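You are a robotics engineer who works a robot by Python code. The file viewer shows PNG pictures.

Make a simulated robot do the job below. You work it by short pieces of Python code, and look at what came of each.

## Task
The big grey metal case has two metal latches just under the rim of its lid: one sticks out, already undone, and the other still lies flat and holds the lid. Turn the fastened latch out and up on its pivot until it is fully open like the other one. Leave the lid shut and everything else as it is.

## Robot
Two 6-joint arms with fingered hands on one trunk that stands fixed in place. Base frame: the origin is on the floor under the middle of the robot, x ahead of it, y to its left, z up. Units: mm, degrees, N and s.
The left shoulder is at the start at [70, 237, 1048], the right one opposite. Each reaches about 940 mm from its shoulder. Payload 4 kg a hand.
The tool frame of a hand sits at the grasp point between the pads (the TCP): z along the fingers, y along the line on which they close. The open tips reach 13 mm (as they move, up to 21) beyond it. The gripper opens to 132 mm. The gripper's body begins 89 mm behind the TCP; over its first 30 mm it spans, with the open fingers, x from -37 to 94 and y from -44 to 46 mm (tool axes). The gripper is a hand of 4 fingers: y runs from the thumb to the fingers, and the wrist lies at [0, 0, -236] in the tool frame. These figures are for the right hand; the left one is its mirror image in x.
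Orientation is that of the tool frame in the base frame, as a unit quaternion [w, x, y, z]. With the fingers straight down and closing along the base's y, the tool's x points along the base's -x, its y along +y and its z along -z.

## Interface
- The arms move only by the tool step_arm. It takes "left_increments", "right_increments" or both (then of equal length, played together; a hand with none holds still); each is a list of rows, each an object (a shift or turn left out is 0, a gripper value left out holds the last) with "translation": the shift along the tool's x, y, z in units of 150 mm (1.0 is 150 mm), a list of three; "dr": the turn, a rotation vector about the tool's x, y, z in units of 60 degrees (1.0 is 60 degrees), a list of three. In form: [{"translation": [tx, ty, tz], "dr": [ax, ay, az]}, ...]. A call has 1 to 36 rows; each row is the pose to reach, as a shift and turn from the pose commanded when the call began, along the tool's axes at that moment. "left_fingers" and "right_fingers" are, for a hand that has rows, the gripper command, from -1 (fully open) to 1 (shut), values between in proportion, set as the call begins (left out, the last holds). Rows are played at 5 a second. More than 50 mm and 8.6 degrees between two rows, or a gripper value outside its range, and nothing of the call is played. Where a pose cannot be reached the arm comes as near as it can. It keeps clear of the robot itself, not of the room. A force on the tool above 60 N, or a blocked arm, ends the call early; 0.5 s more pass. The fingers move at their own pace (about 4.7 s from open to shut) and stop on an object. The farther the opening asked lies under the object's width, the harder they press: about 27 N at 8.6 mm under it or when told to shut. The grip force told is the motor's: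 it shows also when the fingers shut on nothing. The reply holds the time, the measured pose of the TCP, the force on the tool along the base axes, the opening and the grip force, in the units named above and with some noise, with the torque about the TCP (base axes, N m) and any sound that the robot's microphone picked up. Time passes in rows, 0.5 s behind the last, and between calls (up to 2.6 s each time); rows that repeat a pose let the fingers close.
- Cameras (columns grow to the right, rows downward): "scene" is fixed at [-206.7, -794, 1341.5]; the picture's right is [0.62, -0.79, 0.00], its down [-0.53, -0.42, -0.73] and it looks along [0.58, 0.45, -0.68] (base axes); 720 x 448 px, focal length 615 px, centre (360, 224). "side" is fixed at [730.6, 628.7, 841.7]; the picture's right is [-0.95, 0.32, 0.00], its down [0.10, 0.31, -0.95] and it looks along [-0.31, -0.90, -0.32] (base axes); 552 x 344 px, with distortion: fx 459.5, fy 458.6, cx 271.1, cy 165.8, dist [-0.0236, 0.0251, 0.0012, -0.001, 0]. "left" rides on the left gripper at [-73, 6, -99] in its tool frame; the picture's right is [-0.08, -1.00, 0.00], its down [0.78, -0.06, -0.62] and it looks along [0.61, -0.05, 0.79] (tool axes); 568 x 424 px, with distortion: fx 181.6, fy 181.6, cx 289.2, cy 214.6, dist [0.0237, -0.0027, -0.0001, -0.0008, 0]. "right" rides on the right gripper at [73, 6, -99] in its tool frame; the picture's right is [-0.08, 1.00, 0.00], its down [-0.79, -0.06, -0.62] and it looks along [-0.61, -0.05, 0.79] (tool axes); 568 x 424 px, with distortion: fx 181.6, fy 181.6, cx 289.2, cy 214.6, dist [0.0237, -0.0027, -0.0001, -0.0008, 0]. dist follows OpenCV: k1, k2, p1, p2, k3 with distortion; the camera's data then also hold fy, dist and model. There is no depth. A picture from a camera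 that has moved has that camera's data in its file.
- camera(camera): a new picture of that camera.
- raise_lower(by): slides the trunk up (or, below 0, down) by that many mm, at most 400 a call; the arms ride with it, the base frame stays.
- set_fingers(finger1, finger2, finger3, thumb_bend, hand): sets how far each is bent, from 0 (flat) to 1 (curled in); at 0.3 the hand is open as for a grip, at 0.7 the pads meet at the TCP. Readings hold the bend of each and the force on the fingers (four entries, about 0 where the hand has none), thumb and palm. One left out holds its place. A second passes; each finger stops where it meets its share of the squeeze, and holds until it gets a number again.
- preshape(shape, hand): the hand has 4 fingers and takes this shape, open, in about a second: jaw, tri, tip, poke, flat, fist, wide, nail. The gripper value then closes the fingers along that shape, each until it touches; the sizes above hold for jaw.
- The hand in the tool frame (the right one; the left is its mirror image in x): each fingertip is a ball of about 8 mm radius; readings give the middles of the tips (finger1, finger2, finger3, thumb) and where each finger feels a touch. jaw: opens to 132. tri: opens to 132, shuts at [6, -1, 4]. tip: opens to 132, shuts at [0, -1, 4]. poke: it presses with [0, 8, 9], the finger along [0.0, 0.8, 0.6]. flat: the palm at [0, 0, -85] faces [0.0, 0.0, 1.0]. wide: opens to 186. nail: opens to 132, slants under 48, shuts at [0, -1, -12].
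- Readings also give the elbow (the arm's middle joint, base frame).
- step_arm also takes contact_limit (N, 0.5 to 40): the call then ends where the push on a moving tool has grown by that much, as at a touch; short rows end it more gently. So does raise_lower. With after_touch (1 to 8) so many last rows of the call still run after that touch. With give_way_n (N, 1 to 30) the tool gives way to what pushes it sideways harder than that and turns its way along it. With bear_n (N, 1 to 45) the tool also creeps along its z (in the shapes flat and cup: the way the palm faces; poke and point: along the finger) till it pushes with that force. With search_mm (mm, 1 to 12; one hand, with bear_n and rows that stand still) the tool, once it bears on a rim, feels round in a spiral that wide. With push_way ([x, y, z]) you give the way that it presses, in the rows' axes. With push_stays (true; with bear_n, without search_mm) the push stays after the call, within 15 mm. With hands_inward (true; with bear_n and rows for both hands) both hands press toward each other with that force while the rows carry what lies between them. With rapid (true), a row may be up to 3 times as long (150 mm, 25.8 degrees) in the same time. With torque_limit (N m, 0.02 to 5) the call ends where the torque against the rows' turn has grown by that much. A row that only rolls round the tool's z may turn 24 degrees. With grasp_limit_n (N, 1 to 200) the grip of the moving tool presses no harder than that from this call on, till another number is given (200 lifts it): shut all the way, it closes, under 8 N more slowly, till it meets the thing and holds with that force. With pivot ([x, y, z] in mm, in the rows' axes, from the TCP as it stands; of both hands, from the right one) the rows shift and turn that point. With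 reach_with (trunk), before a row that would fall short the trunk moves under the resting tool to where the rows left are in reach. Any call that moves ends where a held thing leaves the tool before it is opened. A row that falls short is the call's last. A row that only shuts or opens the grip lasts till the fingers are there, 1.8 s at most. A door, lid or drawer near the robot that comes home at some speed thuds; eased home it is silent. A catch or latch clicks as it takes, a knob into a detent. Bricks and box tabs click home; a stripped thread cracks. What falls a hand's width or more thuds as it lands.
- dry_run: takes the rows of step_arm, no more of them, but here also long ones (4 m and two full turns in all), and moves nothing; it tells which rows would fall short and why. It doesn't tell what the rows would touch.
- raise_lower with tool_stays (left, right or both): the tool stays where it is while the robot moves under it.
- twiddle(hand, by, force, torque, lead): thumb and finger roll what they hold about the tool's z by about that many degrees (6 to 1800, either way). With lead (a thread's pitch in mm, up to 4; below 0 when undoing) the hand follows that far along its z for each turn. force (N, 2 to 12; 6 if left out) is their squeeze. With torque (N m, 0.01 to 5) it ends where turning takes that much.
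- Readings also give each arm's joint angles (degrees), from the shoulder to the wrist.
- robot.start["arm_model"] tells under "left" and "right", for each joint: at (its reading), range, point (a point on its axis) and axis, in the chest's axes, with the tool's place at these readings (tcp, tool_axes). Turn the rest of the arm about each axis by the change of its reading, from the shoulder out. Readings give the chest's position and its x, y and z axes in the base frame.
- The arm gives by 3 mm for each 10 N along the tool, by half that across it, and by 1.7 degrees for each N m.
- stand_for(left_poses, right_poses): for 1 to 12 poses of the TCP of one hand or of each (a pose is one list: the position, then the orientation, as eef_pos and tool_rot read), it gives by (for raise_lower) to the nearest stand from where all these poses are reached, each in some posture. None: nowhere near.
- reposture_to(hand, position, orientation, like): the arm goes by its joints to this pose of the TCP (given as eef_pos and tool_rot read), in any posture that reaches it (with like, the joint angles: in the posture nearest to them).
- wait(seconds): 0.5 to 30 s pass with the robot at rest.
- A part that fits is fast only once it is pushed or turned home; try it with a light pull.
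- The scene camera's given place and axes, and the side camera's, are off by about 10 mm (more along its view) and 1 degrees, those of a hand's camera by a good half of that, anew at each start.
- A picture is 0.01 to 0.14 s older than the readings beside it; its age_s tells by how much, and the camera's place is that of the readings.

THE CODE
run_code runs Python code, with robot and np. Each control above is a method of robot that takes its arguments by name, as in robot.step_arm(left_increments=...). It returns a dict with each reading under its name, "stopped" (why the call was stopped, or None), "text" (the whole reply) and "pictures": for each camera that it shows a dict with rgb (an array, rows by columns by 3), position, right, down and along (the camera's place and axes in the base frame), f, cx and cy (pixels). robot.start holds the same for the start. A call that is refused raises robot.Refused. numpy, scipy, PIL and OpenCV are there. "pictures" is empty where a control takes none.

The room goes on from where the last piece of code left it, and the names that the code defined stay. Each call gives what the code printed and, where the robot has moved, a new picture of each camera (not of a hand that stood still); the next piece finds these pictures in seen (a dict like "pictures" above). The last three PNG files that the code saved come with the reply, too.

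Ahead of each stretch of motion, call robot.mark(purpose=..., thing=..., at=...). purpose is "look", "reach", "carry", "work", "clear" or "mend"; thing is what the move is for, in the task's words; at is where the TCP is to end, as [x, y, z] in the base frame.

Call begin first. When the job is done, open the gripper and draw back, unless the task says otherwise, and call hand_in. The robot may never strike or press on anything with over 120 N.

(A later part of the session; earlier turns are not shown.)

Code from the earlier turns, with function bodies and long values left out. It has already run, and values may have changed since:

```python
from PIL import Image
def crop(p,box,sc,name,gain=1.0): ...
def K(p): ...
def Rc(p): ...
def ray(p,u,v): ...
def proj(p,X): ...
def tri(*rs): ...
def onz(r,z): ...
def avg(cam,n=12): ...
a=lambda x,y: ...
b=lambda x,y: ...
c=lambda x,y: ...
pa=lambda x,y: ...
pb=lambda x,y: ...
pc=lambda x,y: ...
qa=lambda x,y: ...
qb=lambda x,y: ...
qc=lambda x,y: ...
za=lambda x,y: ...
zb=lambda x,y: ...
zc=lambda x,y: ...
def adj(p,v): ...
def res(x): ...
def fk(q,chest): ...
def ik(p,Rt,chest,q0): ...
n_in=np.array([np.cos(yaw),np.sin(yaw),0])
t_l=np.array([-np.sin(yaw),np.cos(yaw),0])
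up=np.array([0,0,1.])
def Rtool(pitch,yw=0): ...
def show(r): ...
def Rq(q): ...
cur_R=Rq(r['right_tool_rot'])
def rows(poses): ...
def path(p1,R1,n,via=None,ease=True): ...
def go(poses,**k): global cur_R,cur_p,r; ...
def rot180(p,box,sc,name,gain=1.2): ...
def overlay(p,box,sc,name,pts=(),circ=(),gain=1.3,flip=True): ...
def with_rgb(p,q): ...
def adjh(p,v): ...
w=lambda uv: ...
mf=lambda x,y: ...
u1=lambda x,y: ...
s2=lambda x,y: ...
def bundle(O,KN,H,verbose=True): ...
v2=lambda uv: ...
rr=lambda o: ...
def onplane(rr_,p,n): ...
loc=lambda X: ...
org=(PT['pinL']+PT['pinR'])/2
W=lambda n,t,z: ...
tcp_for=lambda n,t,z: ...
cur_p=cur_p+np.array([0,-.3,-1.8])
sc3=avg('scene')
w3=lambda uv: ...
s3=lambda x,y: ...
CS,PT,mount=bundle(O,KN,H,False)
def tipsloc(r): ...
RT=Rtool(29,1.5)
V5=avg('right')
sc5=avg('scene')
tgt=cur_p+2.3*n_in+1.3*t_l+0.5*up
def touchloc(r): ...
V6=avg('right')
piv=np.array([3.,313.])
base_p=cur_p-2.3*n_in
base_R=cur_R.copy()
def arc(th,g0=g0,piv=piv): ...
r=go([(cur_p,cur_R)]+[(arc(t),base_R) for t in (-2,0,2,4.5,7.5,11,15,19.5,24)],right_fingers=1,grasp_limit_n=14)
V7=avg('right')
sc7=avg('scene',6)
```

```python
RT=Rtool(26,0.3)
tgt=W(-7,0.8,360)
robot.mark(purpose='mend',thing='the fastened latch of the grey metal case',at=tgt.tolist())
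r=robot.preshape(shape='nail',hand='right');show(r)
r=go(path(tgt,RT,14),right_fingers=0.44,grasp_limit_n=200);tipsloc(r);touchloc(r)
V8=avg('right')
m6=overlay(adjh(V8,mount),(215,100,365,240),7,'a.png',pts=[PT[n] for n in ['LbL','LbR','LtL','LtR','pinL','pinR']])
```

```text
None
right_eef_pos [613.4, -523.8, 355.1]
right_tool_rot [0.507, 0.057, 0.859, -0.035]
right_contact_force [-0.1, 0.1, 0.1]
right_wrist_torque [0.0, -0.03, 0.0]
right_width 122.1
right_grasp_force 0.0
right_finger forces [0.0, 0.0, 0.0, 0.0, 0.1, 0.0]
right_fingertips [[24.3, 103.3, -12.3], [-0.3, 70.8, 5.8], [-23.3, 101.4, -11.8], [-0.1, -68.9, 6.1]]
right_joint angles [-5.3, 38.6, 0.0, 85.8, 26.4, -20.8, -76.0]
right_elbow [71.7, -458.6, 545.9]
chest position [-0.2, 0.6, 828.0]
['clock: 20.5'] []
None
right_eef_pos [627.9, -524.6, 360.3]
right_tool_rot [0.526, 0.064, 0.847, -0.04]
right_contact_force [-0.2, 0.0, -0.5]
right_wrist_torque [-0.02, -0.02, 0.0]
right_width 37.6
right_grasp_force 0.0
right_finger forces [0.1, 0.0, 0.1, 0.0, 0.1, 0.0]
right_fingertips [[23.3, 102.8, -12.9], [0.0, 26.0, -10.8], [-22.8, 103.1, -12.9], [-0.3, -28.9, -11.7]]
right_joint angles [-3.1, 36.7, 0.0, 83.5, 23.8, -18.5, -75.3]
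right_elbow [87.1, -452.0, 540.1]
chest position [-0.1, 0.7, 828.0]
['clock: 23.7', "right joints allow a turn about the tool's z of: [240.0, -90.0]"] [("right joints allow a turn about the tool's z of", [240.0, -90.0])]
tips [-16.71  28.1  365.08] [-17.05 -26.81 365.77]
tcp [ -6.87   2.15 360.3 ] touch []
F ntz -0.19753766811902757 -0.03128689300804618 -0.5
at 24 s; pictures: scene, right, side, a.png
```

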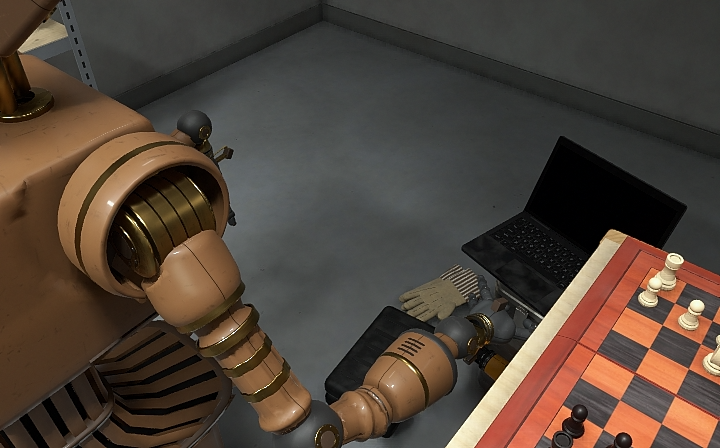

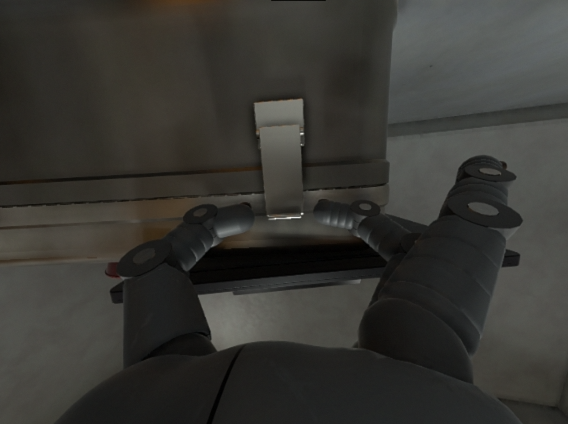

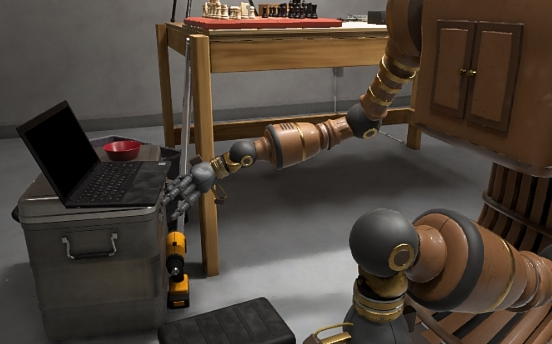

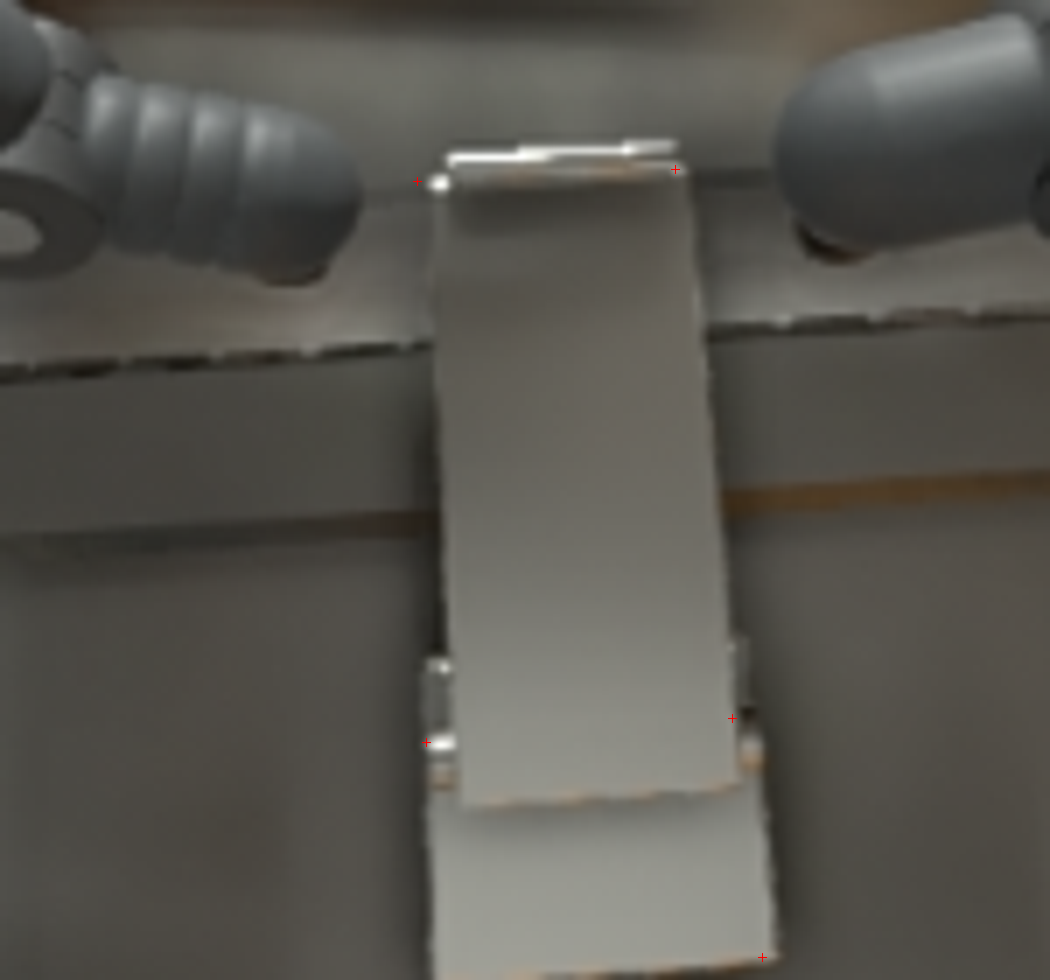

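```python
p1=cur_p+15*n_in-6.8*up
robot.mark(purpose='mend',thing='the fastened latch of the grey metal case',at=(p1+4*n_in).tolist())
ps=path(p1,RT,4,via=cur_p+5*n_in-6.8*up,ease=False)+[(p1+d*n_in,RT) for d in np.arange(1.2,9,1.2)]
r=go(ps,contact_limit=3);tipsloc(r);touchloc(r)
V9=avg('right');sc9=avg('scene',6)
m6=overlay(adjh(V9,mount),(215,90,365,240),7,'a.png')
crop(sc9,(470,270,560,360),10,'b.png',1.7)
```

```text
stopped in row 10 (right hand): the force on the tool changed by as much as was asked; the commanded pose now lies on the row's line, as far along as the tool got
right_eef_pos [646.4, -529.0, 354.8]
right_tool_rot [0.526, 0.062, 0.847, -0.039]
right_contact_force [-1.3, -0.1, -0.5]
right_wrist_torque [0.0, 0.02, 0.01]
right_width 37.7
right_grasp_force 0.0
right_finger forces [0.1, 0.3, 0.1, 0.0, 0.5, 0.0]
right_fingertips [[23.3, 102.8, -12.9], [0.0, 26.0, -10.8], [-22.8, 103.1, -12.9], [0.3, -27.8, -11.8]]
right_joint angles [1.0, 34.7, 0.0, 78.7, 29.0, -18.1, -83.3]
right_elbow [106.3, -441.9, 535.3]
chest position [-0.2, 0.6, 828.0]
['clock: 26.2', "right joints allow a turn about the tool's z of: [250.0, -90.0]", "stopped in row 10 (right hand): the force on the tool changed by as much as was asked; the commanded pose now lies on the row's line, as far along as the tool got"] [('right_touch', [None, None, None, [-6.3, -21.9, -2.2]]), ("right joints allow a turn about the tool's z of", [250.0, -90.0]), ('stopped in row 10 (right hand)', "the force on the tool changed by as much as was asked; the commanded pose now lies on the row's line, as far along as the tool got")]
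tips [  2.14  26.6  359.57] [  1.67 -27.21 359.79]
tcp [ 12.09   0.7  354.8 ] touch [None, None, None, array([ 13.14, -21.18, 361.44])]
F ntz -1.268351396269656 -0.3021336386118139 -0.5
at 26 s; pictures: scene, right, side, a.png, b.png
```

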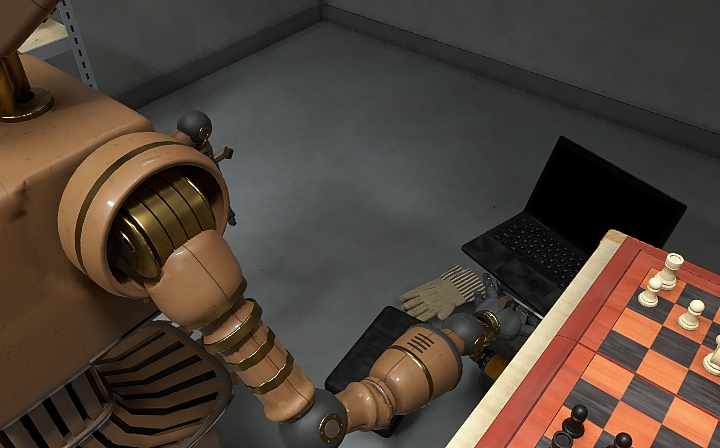

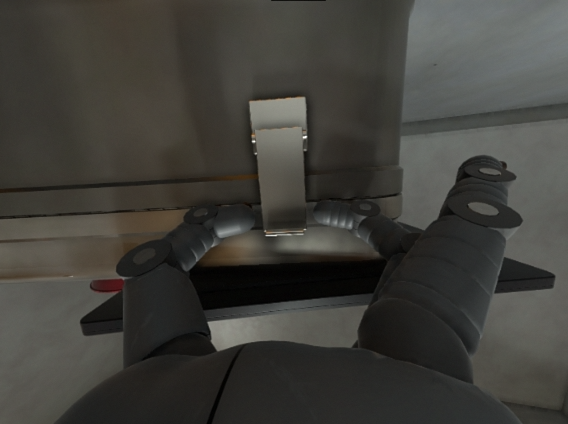

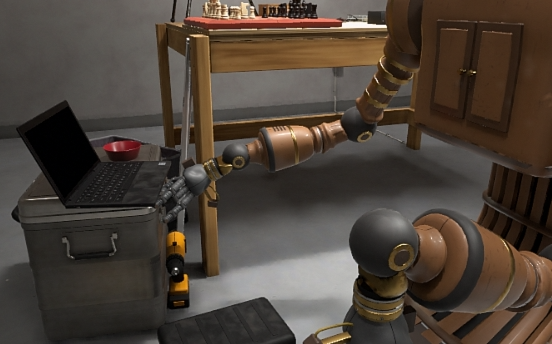

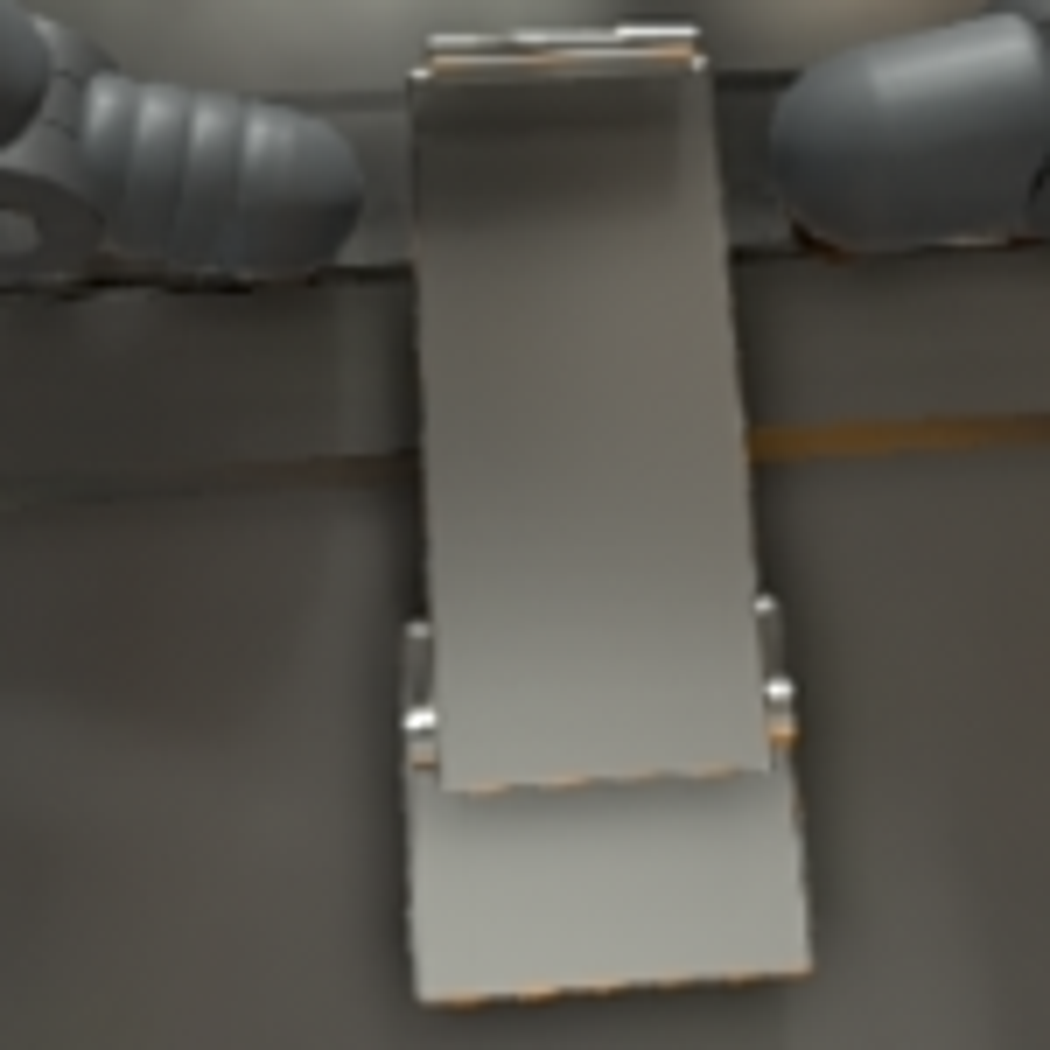

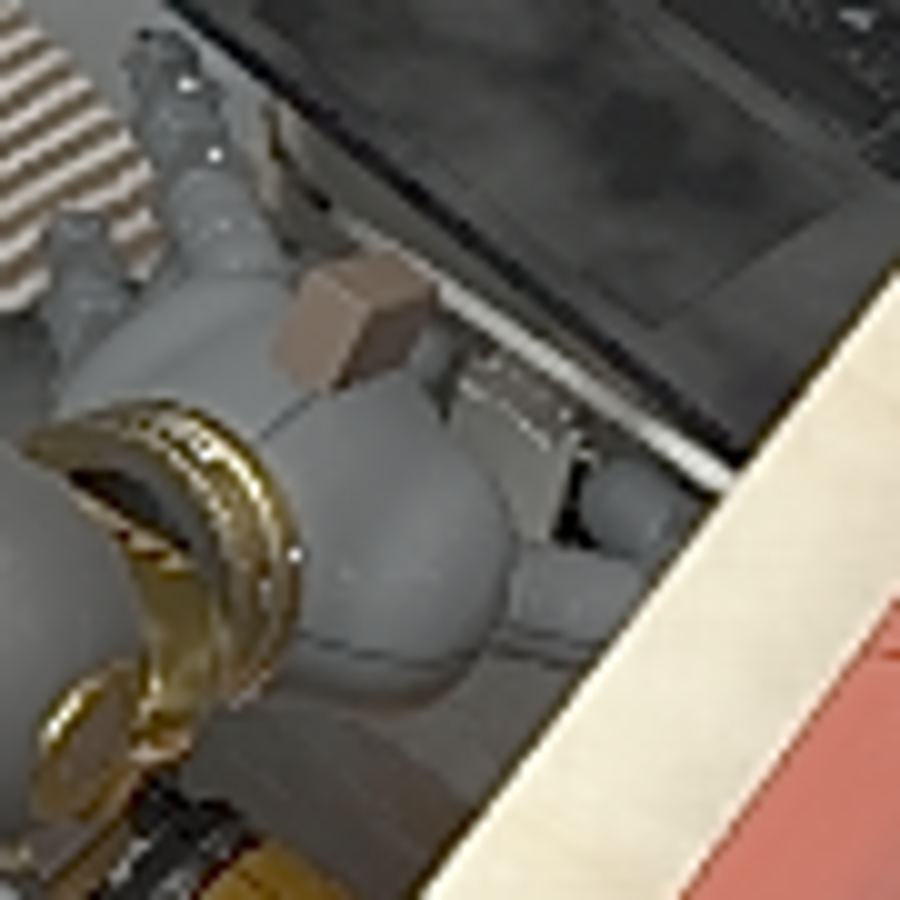

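```python
base_p=cur_p.copy();base_R=cur_R.copy()
tgt=cur_p+1.0*n_in
robot.mark(purpose='reach',thing='the fastened latch of the grey metal case',at=tgt.tolist())
r=go([(tgt,cur_R)]*5,right_fingers=0.8,grasp_limit_n=22);tipsloc(r);touchloc(r)
V10=avg('right')
m6=overlay(adjh(V10,mount),(215,90,365,250),6,'a.png')
```

```text
None
right_eef_pos [647.7, -528.4, 353.6]
right_tool_rot [0.526, 0.064, 0.847, -0.04]
right_contact_force [-1.0, 2.4, 0.2]
right_wrist_torque [-0.01, -0.01, -0.04]
right_width 24.4
right_grasp_force 12.6
right_finger forces [0.1, 12.1, 0.7, 0.1, 10.9, 0.0]
right_fingertips [[23.4, 79.8, 3.0], [-0.3, 19.5, -12.1], [-22.8, 85.5, 1.1], [0.2, -20.6, -13.9]]
right_joint angles [1.3, 34.5, 0.0, 78.3, 29.2, -18.1, -83.8]
right_elbow [109.2, -440.1, 534.9]
chest position [-0.1, 0.7, 828.0]
['clock: 28.1', "right joints allow a turn about the tool's z of: [250.0, -90.0]"] [('left_mean force', [-0.12, 0.14, -0.06]), ('right_mean force', [0.11, 2.33, 0.1]), ('right_touch', [None, [0.2, 14.1, -11.5], [-26.2, 70.8, -15.0], [0.2, -14.0, -13.4]]), ("right joints allow a turn about the tool's z of", [250.0, -90.0])]
tips [  2.45  20.93 359.22] [  0.85 -19.18 359.59]
tcp [ 13.28   1.5  353.6 ] touch [None, array([  2.8 ,  15.54, 358.51]), array([ 11.03,  72.3 , 383.7 ]), array([  1.26, -12.57, 359.37])]
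F ntz -1.3631310566916919 2.2140175523881 0.2
at 28 s; pictures: scene, right, side, a.png
```

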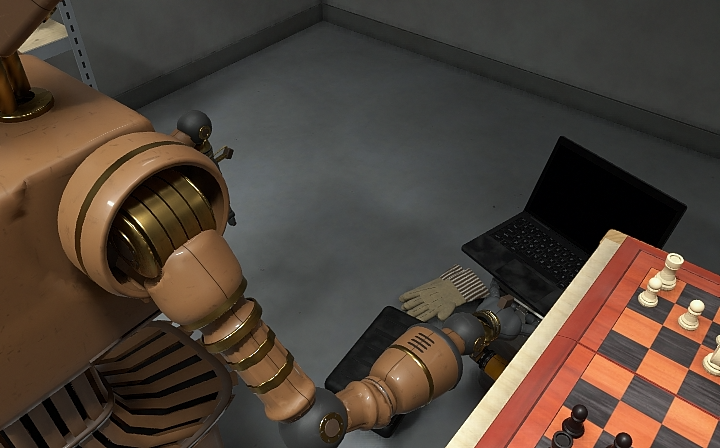

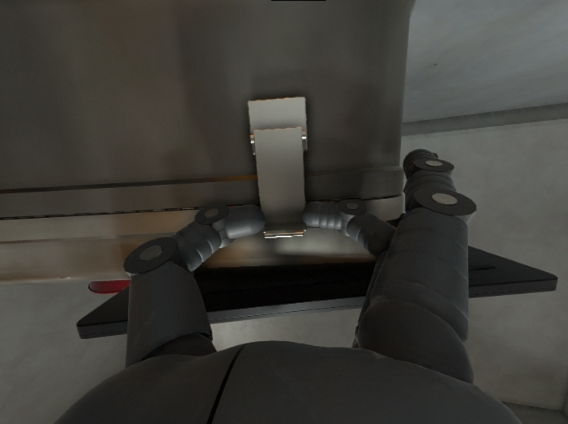

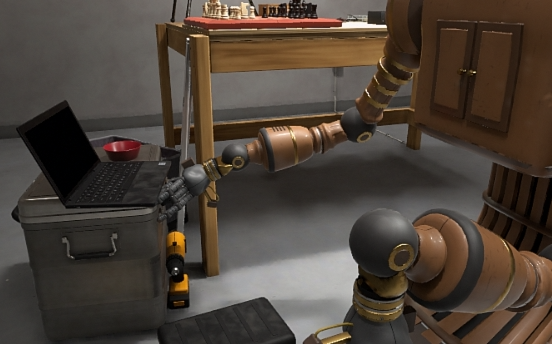

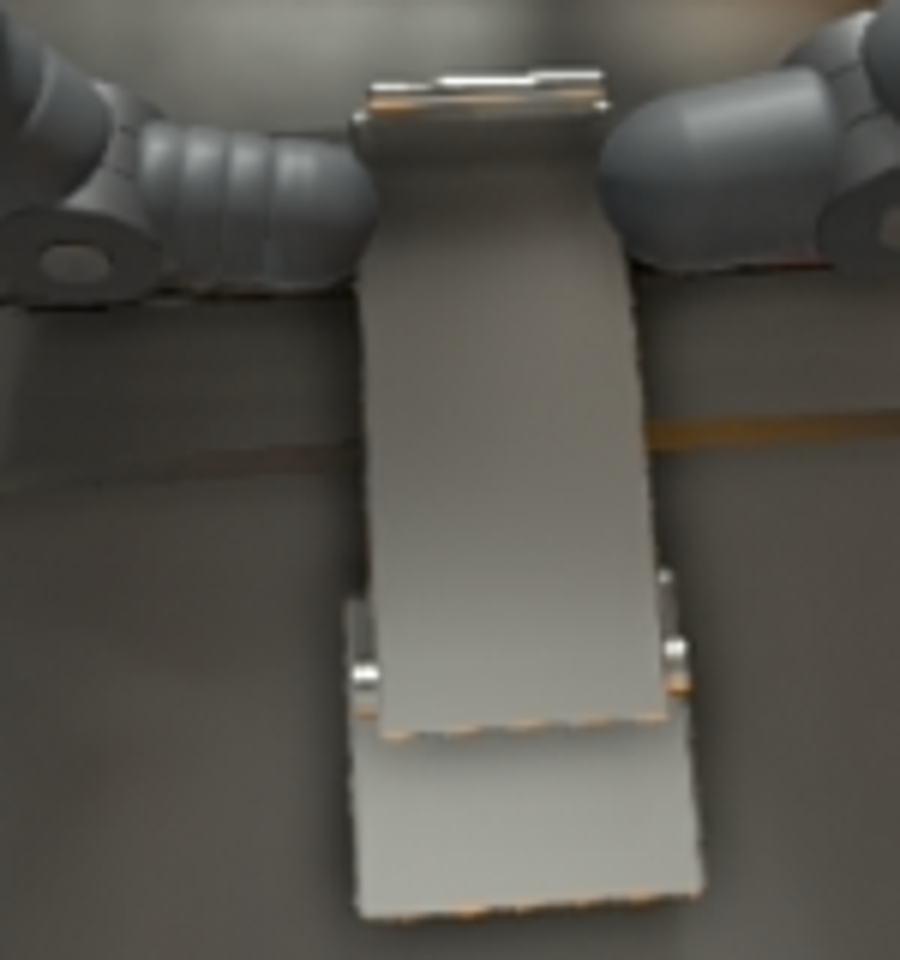

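```python
base_p=cur_p.copy();g0=np.array([1.7,359.3])
robot.mark(purpose='work',thing='the fastened latch of the grey metal case',at=arc(4,g0).tolist())
r=go([(arc(t,g0),base_R) for t in (1.3,2.6,4)]);tipsloc(r);touchloc(r)
V11=avg('right',6)
m6=overlay(adjh(V11,mount),(215,90,365,250),6,'a.png')
```

```text
None
right_eef_pos [644.8, -526.7, 353.1]
right_tool_rot [0.526, 0.063, 0.847, -0.04]
right_contact_force [3.0, -0.7, 0.1]
right_wrist_torque [0.02, -0.01, -0.05]
right_width 21.9
right_grasp_force 22.0
right_finger forces [0.1, 17.5, 0.7, 0.1, 18.4, 0.0]
right_fingertips [[23.1, 77.9, 4.1], [-0.1, 18.6, -11.8], [-23.6, 83.0, 2.2], [-0.3, -21.2, -12.9]]
right_joint angles [0.7, 34.8, 0.0, 79.1, 28.3, -18.1, -82.5]
right_elbow [104.9, -442.1, 534.1]
chest position [0.0, 0.5, 828.0]
['clock: 29.0', "right joints allow a turn about the tool's z of: [250.0, -90.0]"] [('right_touch', [None, [0.5, 13.6, -12.5], [-23.8, 70.5, -11.2], [-0.7, -13.5, -11.8]]), ("right joints allow a turn about the tool's z of", [250.0, -90.0])]
tips [ -0.53  21.25 358.39] [ -1.12 -18.56 359.12]
tcp [ 10.15   2.72 353.1 ] touch [None, array([ -1.38,  16.24, 358.17]), array([ 10.12,  73.26, 379.29]), array([ -0.01, -10.85, 358.98])]
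F ntz 3.0725691473135748 -0.22207844329590376 0.1
at 29 s; pictures: scene, right, side, a.png
```

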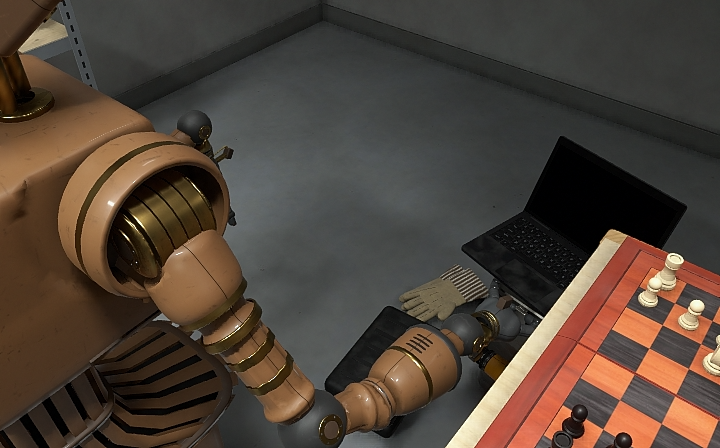

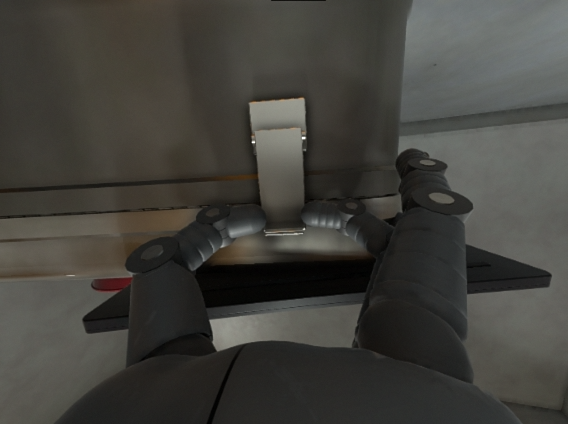

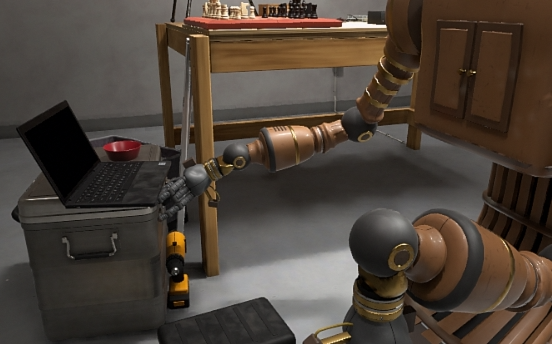

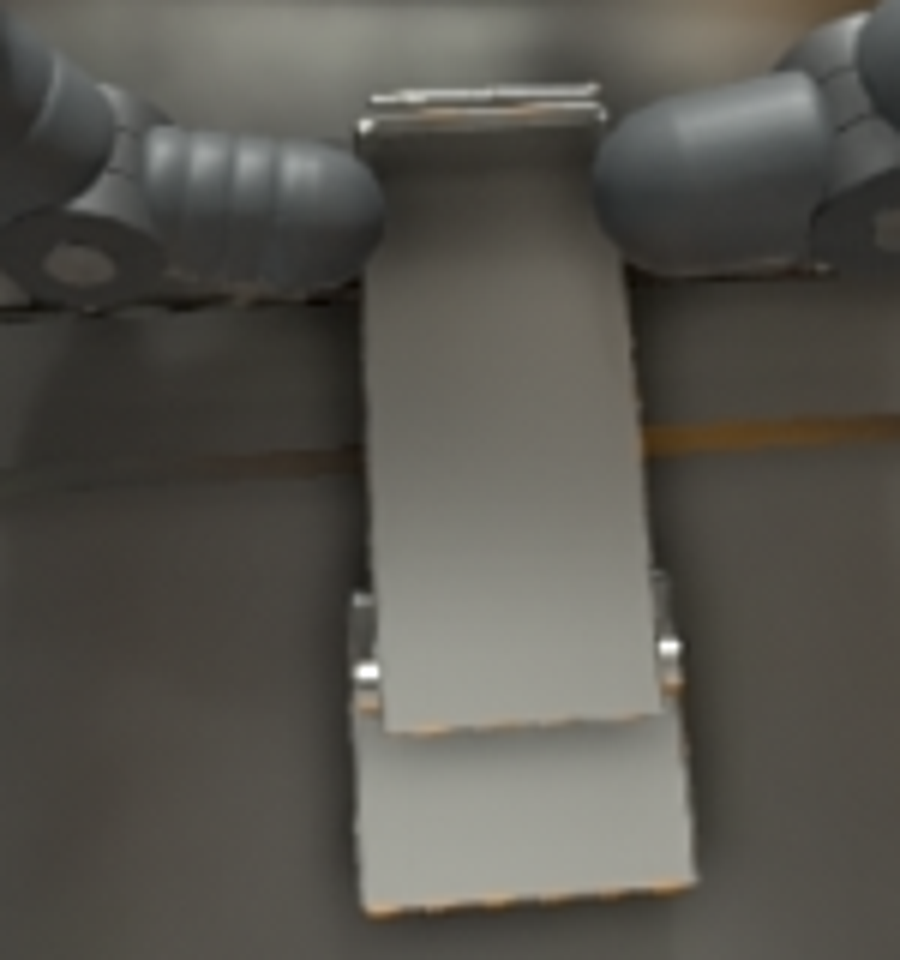

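```python
sc11=avg('scene',12);V11b=avg('right',12)
def cr(p,box,s,g=1.7,flip=False):
    im=Image.fromarray(np.clip((p['rgb']/255.)**(1/g)*255,0,255).astype(np.uint8)).crop(box);im=im.resize((im.width*s,im.height*s),Image.BICUBIC)
    return np.array(im.rotate(180) if flip else im)
Image.fromarray(np.hstack([cr(p,(508,298,536,332),14) for p in (sc3,sc9,sc11)])).save('a.png')
Image.fromarray(np.vstack([cr(p,(245,215,325,245),12,1.3,True) for p in (V9,V10,V11b)])).save('b.png')
from scipy.ndimage import gaussian_filter1d
def edges(p,v):
    g=p['rgb'][v-1:v+2,245:325].mean((0,2));d=np.gradient(g);o=[]
    for sl,sg in ((slice(5,30),1),(slice(50,72),-1)):
        i=sl.start+np.argmax(sg*d[sl]);wv=np.clip(sg*d[i-2:i+3],0,None);o.append(245+(wv*np.arange(i-2,i+3)).sum()/wv.sum())
    return round(o[1]-o[0],2)
for p in (V9,V10,V11,V11b): print([edges(p,v) for v in (108,118,160,170,180,190,198)])
```

```text
[np.float64(56.62), np.float64(55.83), np.float64(46.37), np.float64(46.17), np.float64(45.65), np.float64(45.19), np.float64(44.37)]
[np.float64(56.4), np.float64(56.61), np.float64(47.0), np.float64(46.86), np.float64(46.15), np.float64(45.26), np.float64(45.21)]
[np.float64(55.52), np.float64(54.96), np.float64(46.21), np.float64(45.71), np.float64(45.03), np.float64(44.49), np.float64(43.84)]
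[np.float64(55.51), np.float64(54.96), np.float64(46.2), np.float64(45.7), np.float64(45.02), np.float64(44.49), np.float64(43.85)]
at 29 s; pictures: a.png, b.png
```

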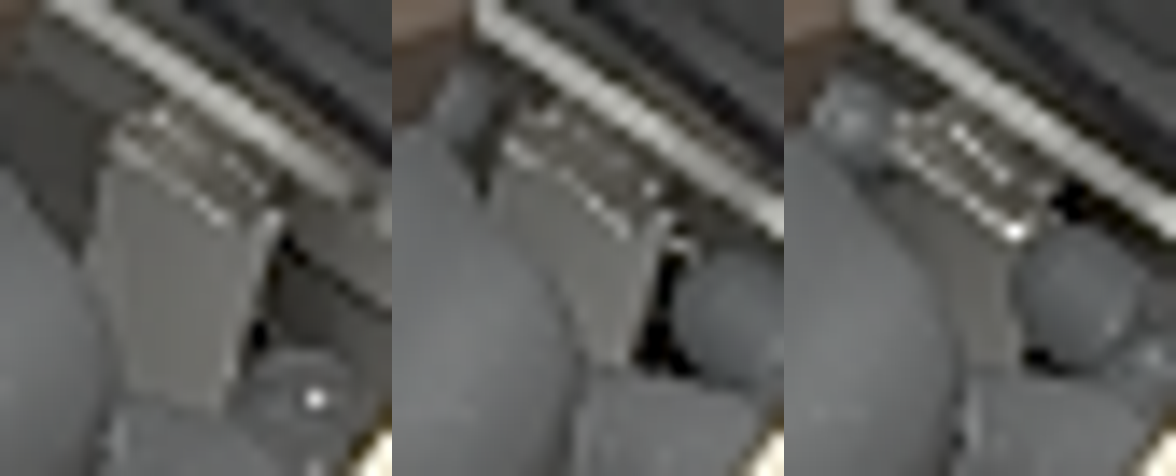

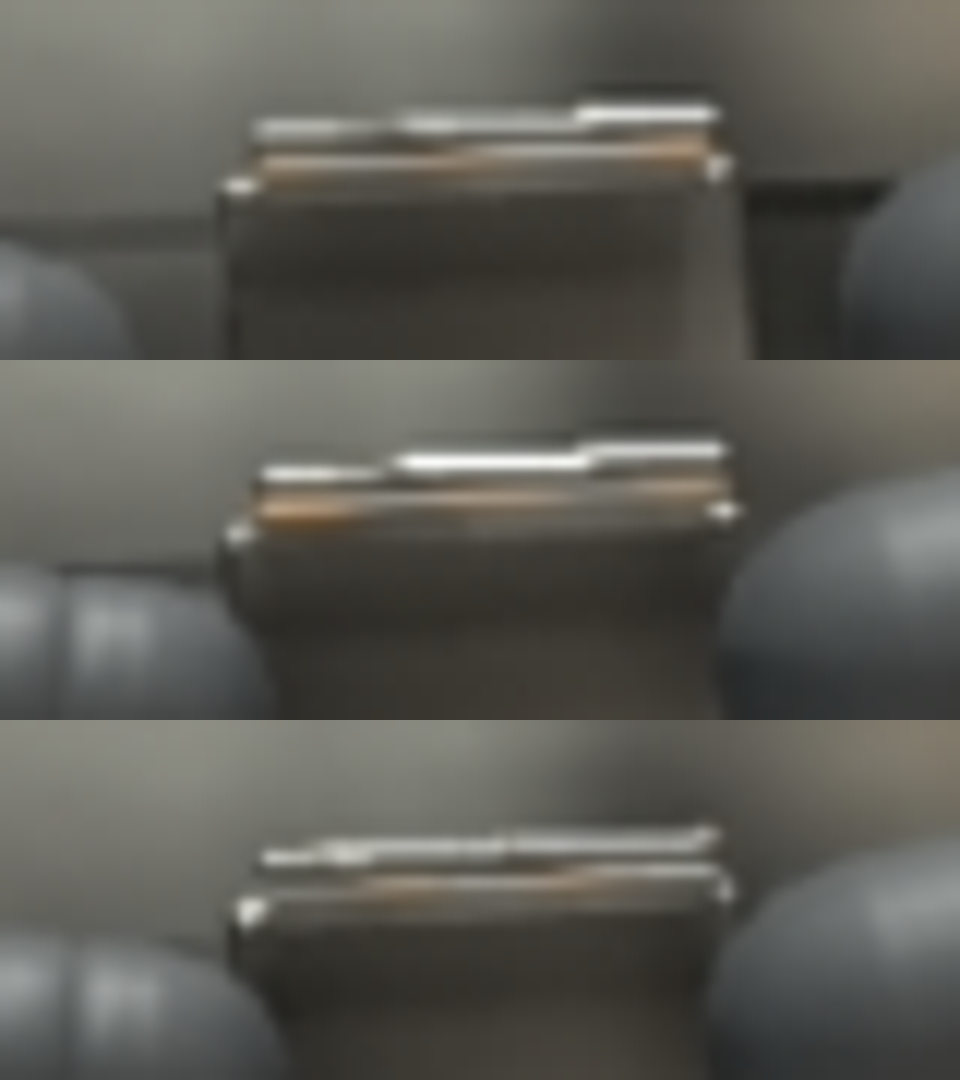

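```python
robot.mark(purpose='work',thing='the fastened latch of the grey metal case',at=arc(108,g0).tolist())
r=go([(arc(t,g0),base_R) for t in (-1,-2.5,-2.5,10,24,38,52,66,80,92,102,108)]);tipsloc(r);touchloc(r)
V12=avg('right',6);sd12=avg('side',10)
m6=overlay(adjh(V12,mount),(185,130,395,330),5,'a.png')
crop(sd12,(135,150,215,245),11,'c.png',1.5)
```

```text
stopped in row 9 (right hand): the held thing left the tool; the commanded pose is now the measured one
right_eef_pos [604.2, -521.4, 318.2]
right_tool_rot [0.53, 0.062, 0.845, -0.04]
right_contact_force [0.2, -0.7, 0.0]
right_wrist_torque [0.01, -0.03, 0.01]
right_width 10.0
right_grasp_force 0.0
right_finger forces [0.0, 0.0, 0.0, 0.1, 0.1, 0.0]
right_fingertips [[22.9, 94.1, -5.5], [-0.4, 12.0, -12.2], [-22.8, 94.4, -5.4], [-0.1, -14.1, -13.0]]
right_joint angles [-5.7, 34.2, 0.0, 79.7, 23.8, -11.9, -77.9]
right_elbow [71.9, -439.8, 530.6]
chest position [-0.2, 0.6, 828.0]
['clock: 31.1', "right joints allow a turn about the tool's z of: [250.0, -90.0]", 'stopped in row 9 (right hand): the held thing left the tool; the commanded pose is now the measured one'] [("right joints allow a turn about the tool's z of", [250.0, -90.0]), ('stopped in row 9 (right hand)', 'the held thing left the tool; the commanded pose is now the measured one')]
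tips [-41.7   13.51 323.85] [-42.31 -12.59 323.97]
tcp [-30.78   1.61 318.2 ] touch []
F ntz 0.30704179364718914 -0.6600949454085502 0.0
at 31 s; pictures: scene, right, side, a.png, c.png
```

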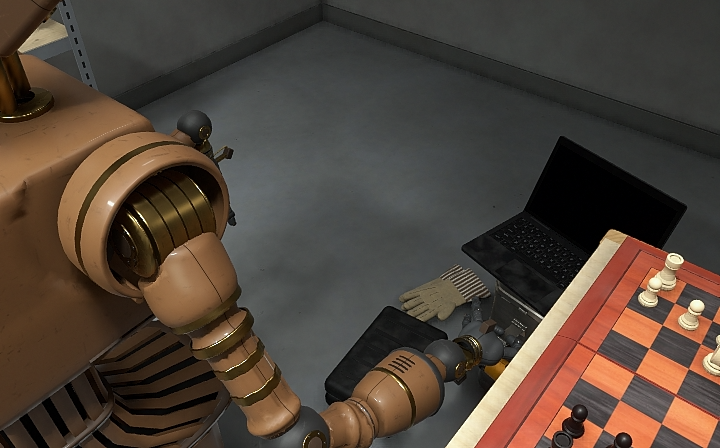

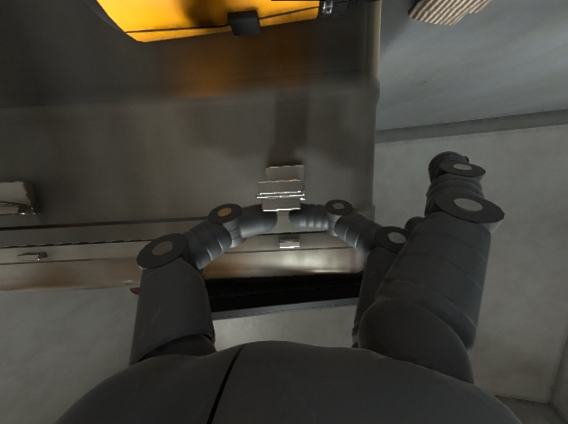

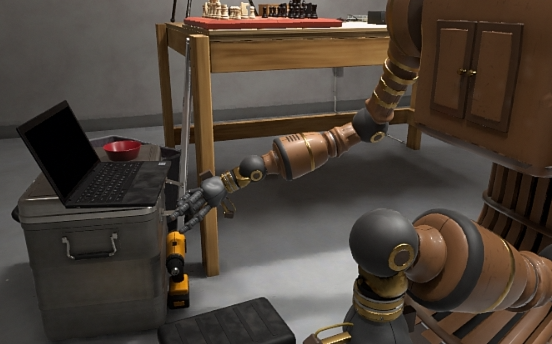

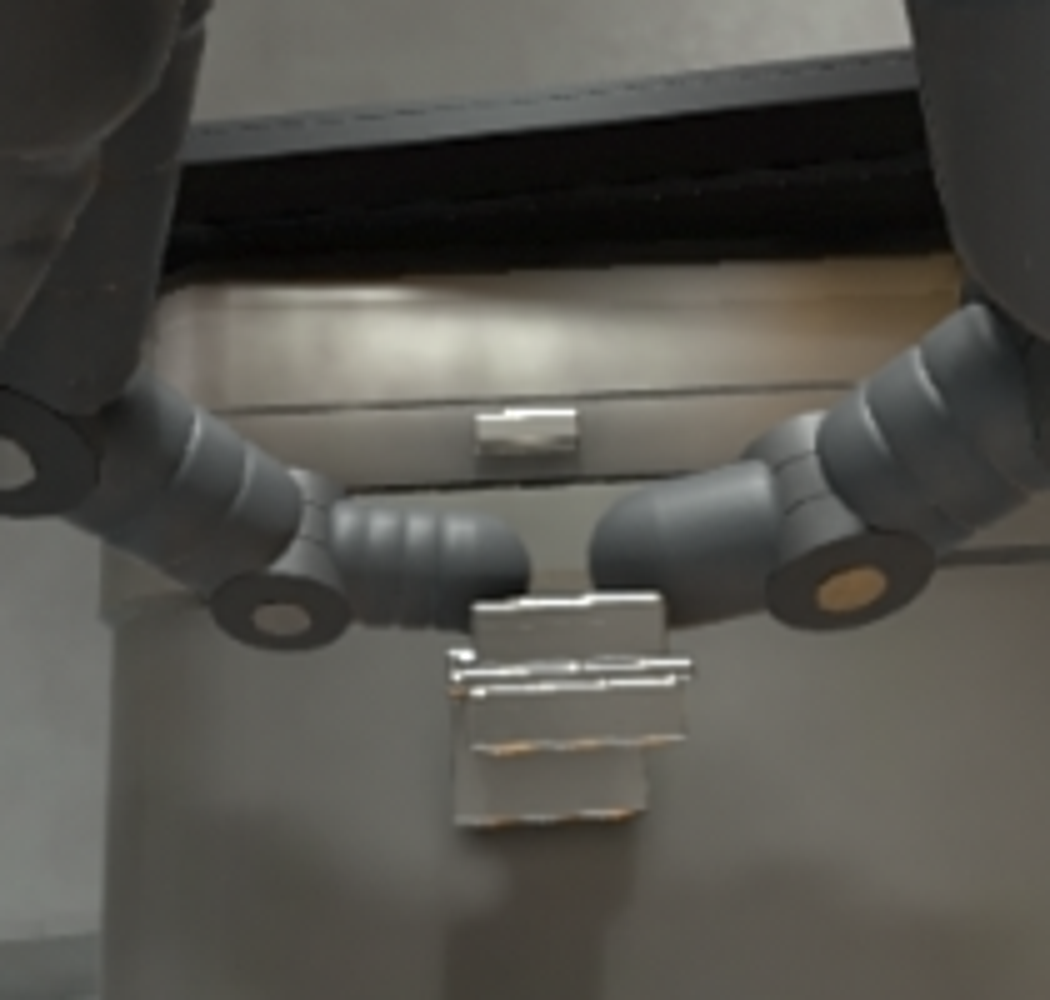

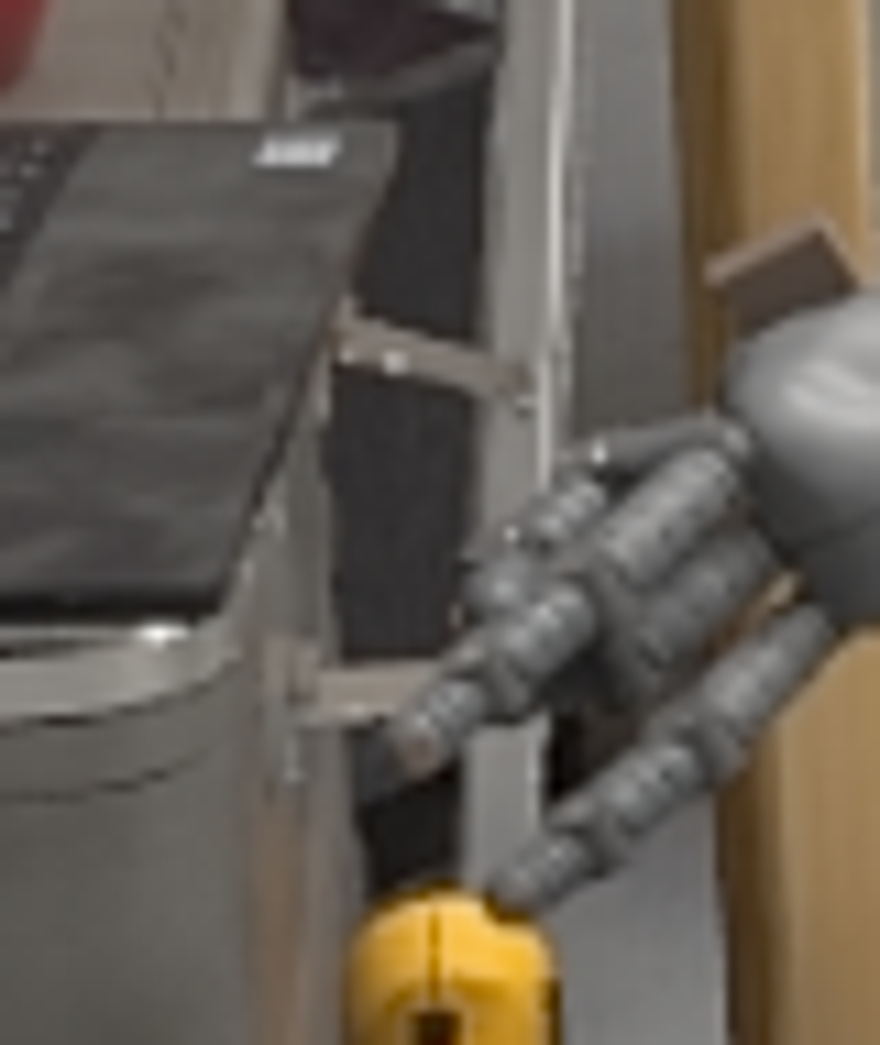

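```python
off=cur_p-W(-42,0.5,323.9)
pol=lambda th,rad:off+W(piv[0]-rad*np.sin(np.radians(th)),0.3,piv[1]+rad*np.cos(np.radians(th)))
ths=np.arange(79,110,2.5)
ps=[(pol(t,max(43.5,45.5-0.7*i)),cur_R) for i,t in enumerate(ths)]
robot.mark(purpose='work',thing='the fastened latch of the grey metal case',at=pol(100,43.5).tolist())
r=go(ps,contact_limit=7);print(tipsloc(r));touchloc(r)
V13=avg('right',6);sd13=avg('side',10)
m6=overlay(adjh(V13,mount),(0,130,395,330),3,'a.png')
crop(sd13,(135,150,215,245),11,'c.png',1.5)
```

```text
stopped in row 12 (right hand): the force on the tool changed by as much as was asked; the commanded pose now lies on the row's line, as far along as the tool got
right_eef_pos [605.7, -523.5, 300.0]
right_tool_rot [0.529, 0.061, 0.845, -0.04]
right_contact_force [-2.7, -0.3, 3.2]
right_wrist_torque [-0.05, 0.06, -0.02]
right_width 13.3
right_grasp_force 0.0
right_finger forces [0.0, 0.0, 0.0, 0.0, 3.9, 0.0]
right_fingertips [[22.9, 101.4, -11.8], [0.0, 13.5, -11.7], [-22.9, 102.4, -11.5], [-0.2, -14.6, -13.3]]
right_joint angles [-4.1, 32.5, 0.0, 75.7, 30.7, -9.8, -86.8]
right_elbow [79.4, -428.7, 521.8]
chest position [-0.5, 0.9, 828.0]
['clock: 34.0', "right joints allow a turn about the tool's z of: [260.0, -90.0]", "stopped in row 12 (right hand): the force on the tool changed by as much as was asked; the commanded pose now lies on the row's line, as far along as the tool got"] [('right_touch', [None, None, None, [6.3, -9.1, -4.2]]), ("right joints allow a turn about the tool's z of", [260.0, -90.0]), ('stopped in row 12 (right hand)', "the force on the tool changed by as much as was asked; the commanded pose now lies on the row's line, as far along as the tool got")]
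tips [-39.64  13.16 305.07] [-40.69 -14.95 306.03]
[-40.16  -0.89 305.55]
tcp [-28.97  -0.23 300.  ] touch [None, None, None, array([-35.4 ,  -9.42, 296.19])]
F ntz -2.6198281800948027 -0.7186795577871647 3.2
at 34 s; pictures: scene, right, side, a.png, c.png
```

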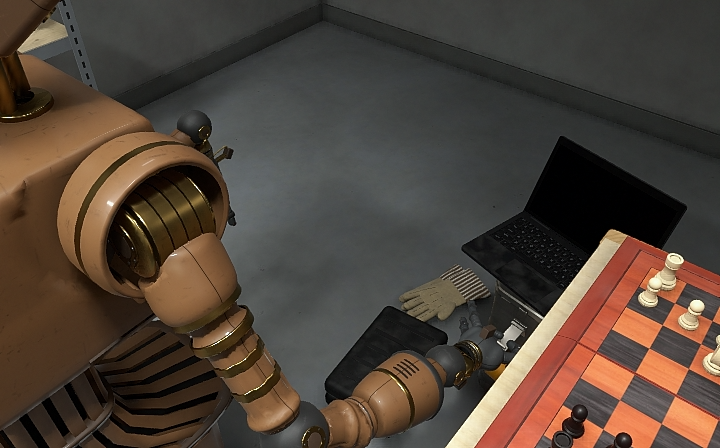

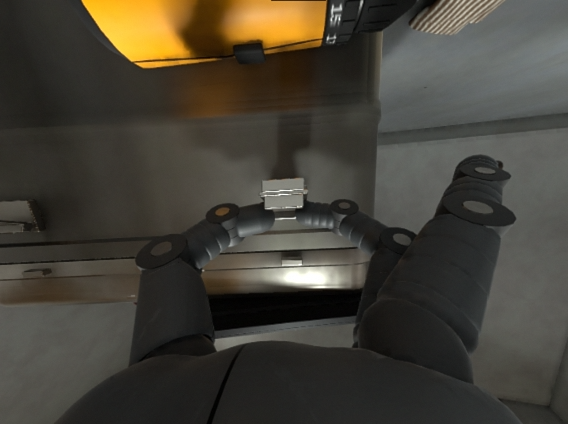

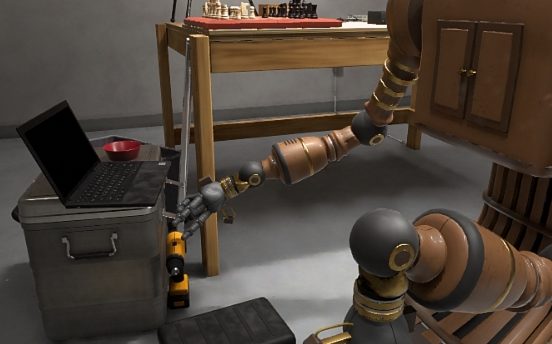

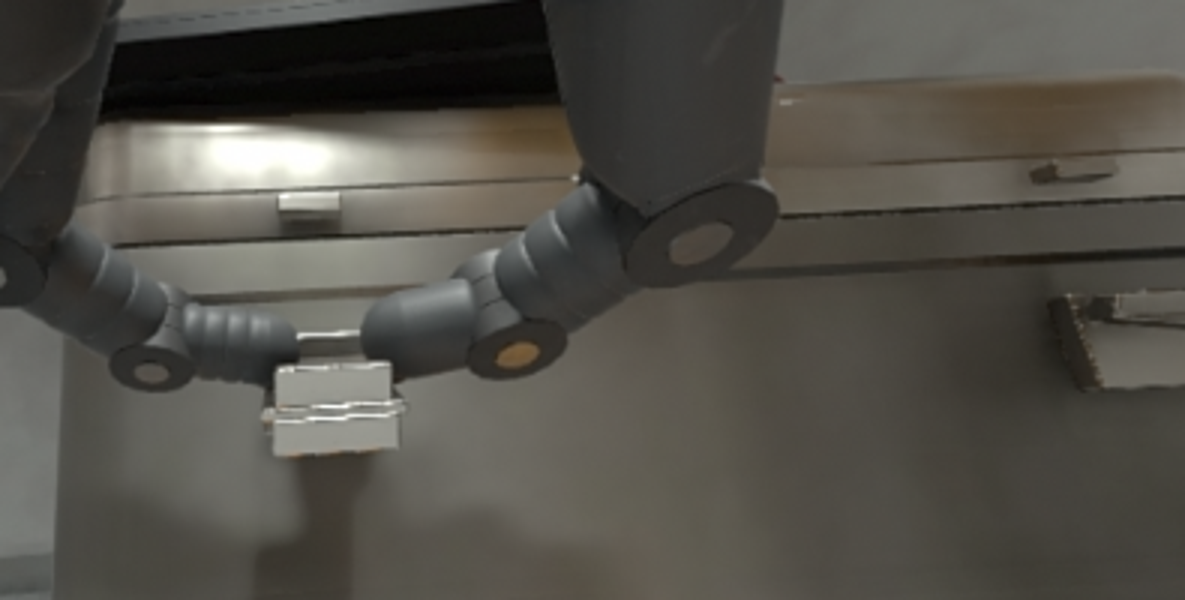

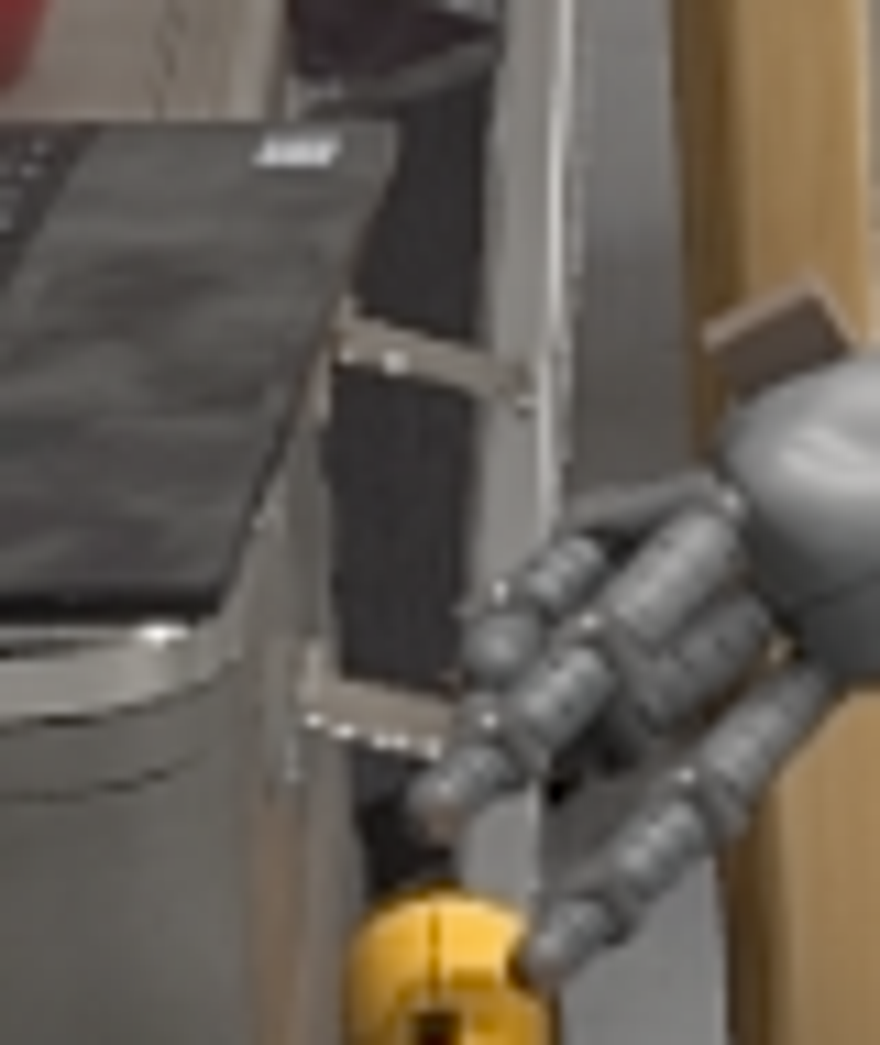

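```python
def ang(P): P=np.array(P);d=P[-1]-P[0];return round(np.degrees(np.arctan2(-d[0],d[2])),1)
g=sd13['rgb'][...,0]
def edge(us,v0,v1,sg):
    o=[]
    for u in us:
        d=np.clip(sg*np.diff(g[v0:v1,u]),0,None);i=np.argmax(d);a=max(i-1,0);wv=d[a:i+2];o.append((u,v0+.5+(wv*np.arange(a,a+len(wv))).sum()/wv.sum()))
    o=np.array(o);k=np.polyfit(o[:,0],o[:,1],1);return [(u,np.polyval(k,u)) for u in (us[0],us[-1])]
for nm,us,v0,v1,t in (('far',range(168,178),176,188,-245),('near',range(166,175),208,221,0)):
    for sg,dt in ((1,-13.5),(-1,13.5)):
        P=[loc(onplane(ray(CS['sd'],*uv),org+(t+dt)*t_l,t_l)) for uv in edge(list(us),v0,v1,sg)];print(nm,sg,P,ang(P))
c13=adjh(V13,mount)
for uv in [(273,457),(400,450),(277,367),(391,362)]:
    print([loc(onplane(ray(c13,*m6(*uv)),org+d*n_in,n_in)) for d in (-46,-50,-54)])
Image.fromarray(cr(sd13,(155,170,195,225),18,1.4)).save('a.png')
```

```text
far 1 [array([  -5.42, -258.5 ,  308.01]), array([ -33.25, -258.5 ,  299.5 ])] 107.0
far -1 [array([  -6.16, -231.5 ,  306.65]), array([ -33.47, -231.5 ,  297.48])] 108.6
near 1 [array([ -7.42, -13.5 , 304.39]), array([-28.23, -13.5 , 296.54])] 110.7
near -1 [array([ -8.38,  13.5 , 304.68]), array([-28.79,  13.5 , 297.26])] 110.0
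[array([-46.  ,  11.92, 283.79]), array([-50.  ,  11.7 , 283.75]), array([-54.  ,  11.48, 283.72])]
[array([-46.  , -12.65, 283.69]), array([-50.  , -11.95, 283.66]), array([-54.  , -11.25, 283.63])]
[array([-46.  ,  10.39, 301.26]), array([-50.  ,  10.23, 300.57]), array([-54.  ,  10.07, 299.89])]
[array([-46.  , -12.43, 301.02]), array([-50.  , -11.74, 300.34]), array([-54.  , -11.05, 299.67])]
at 34 s; pictures: a.png
```

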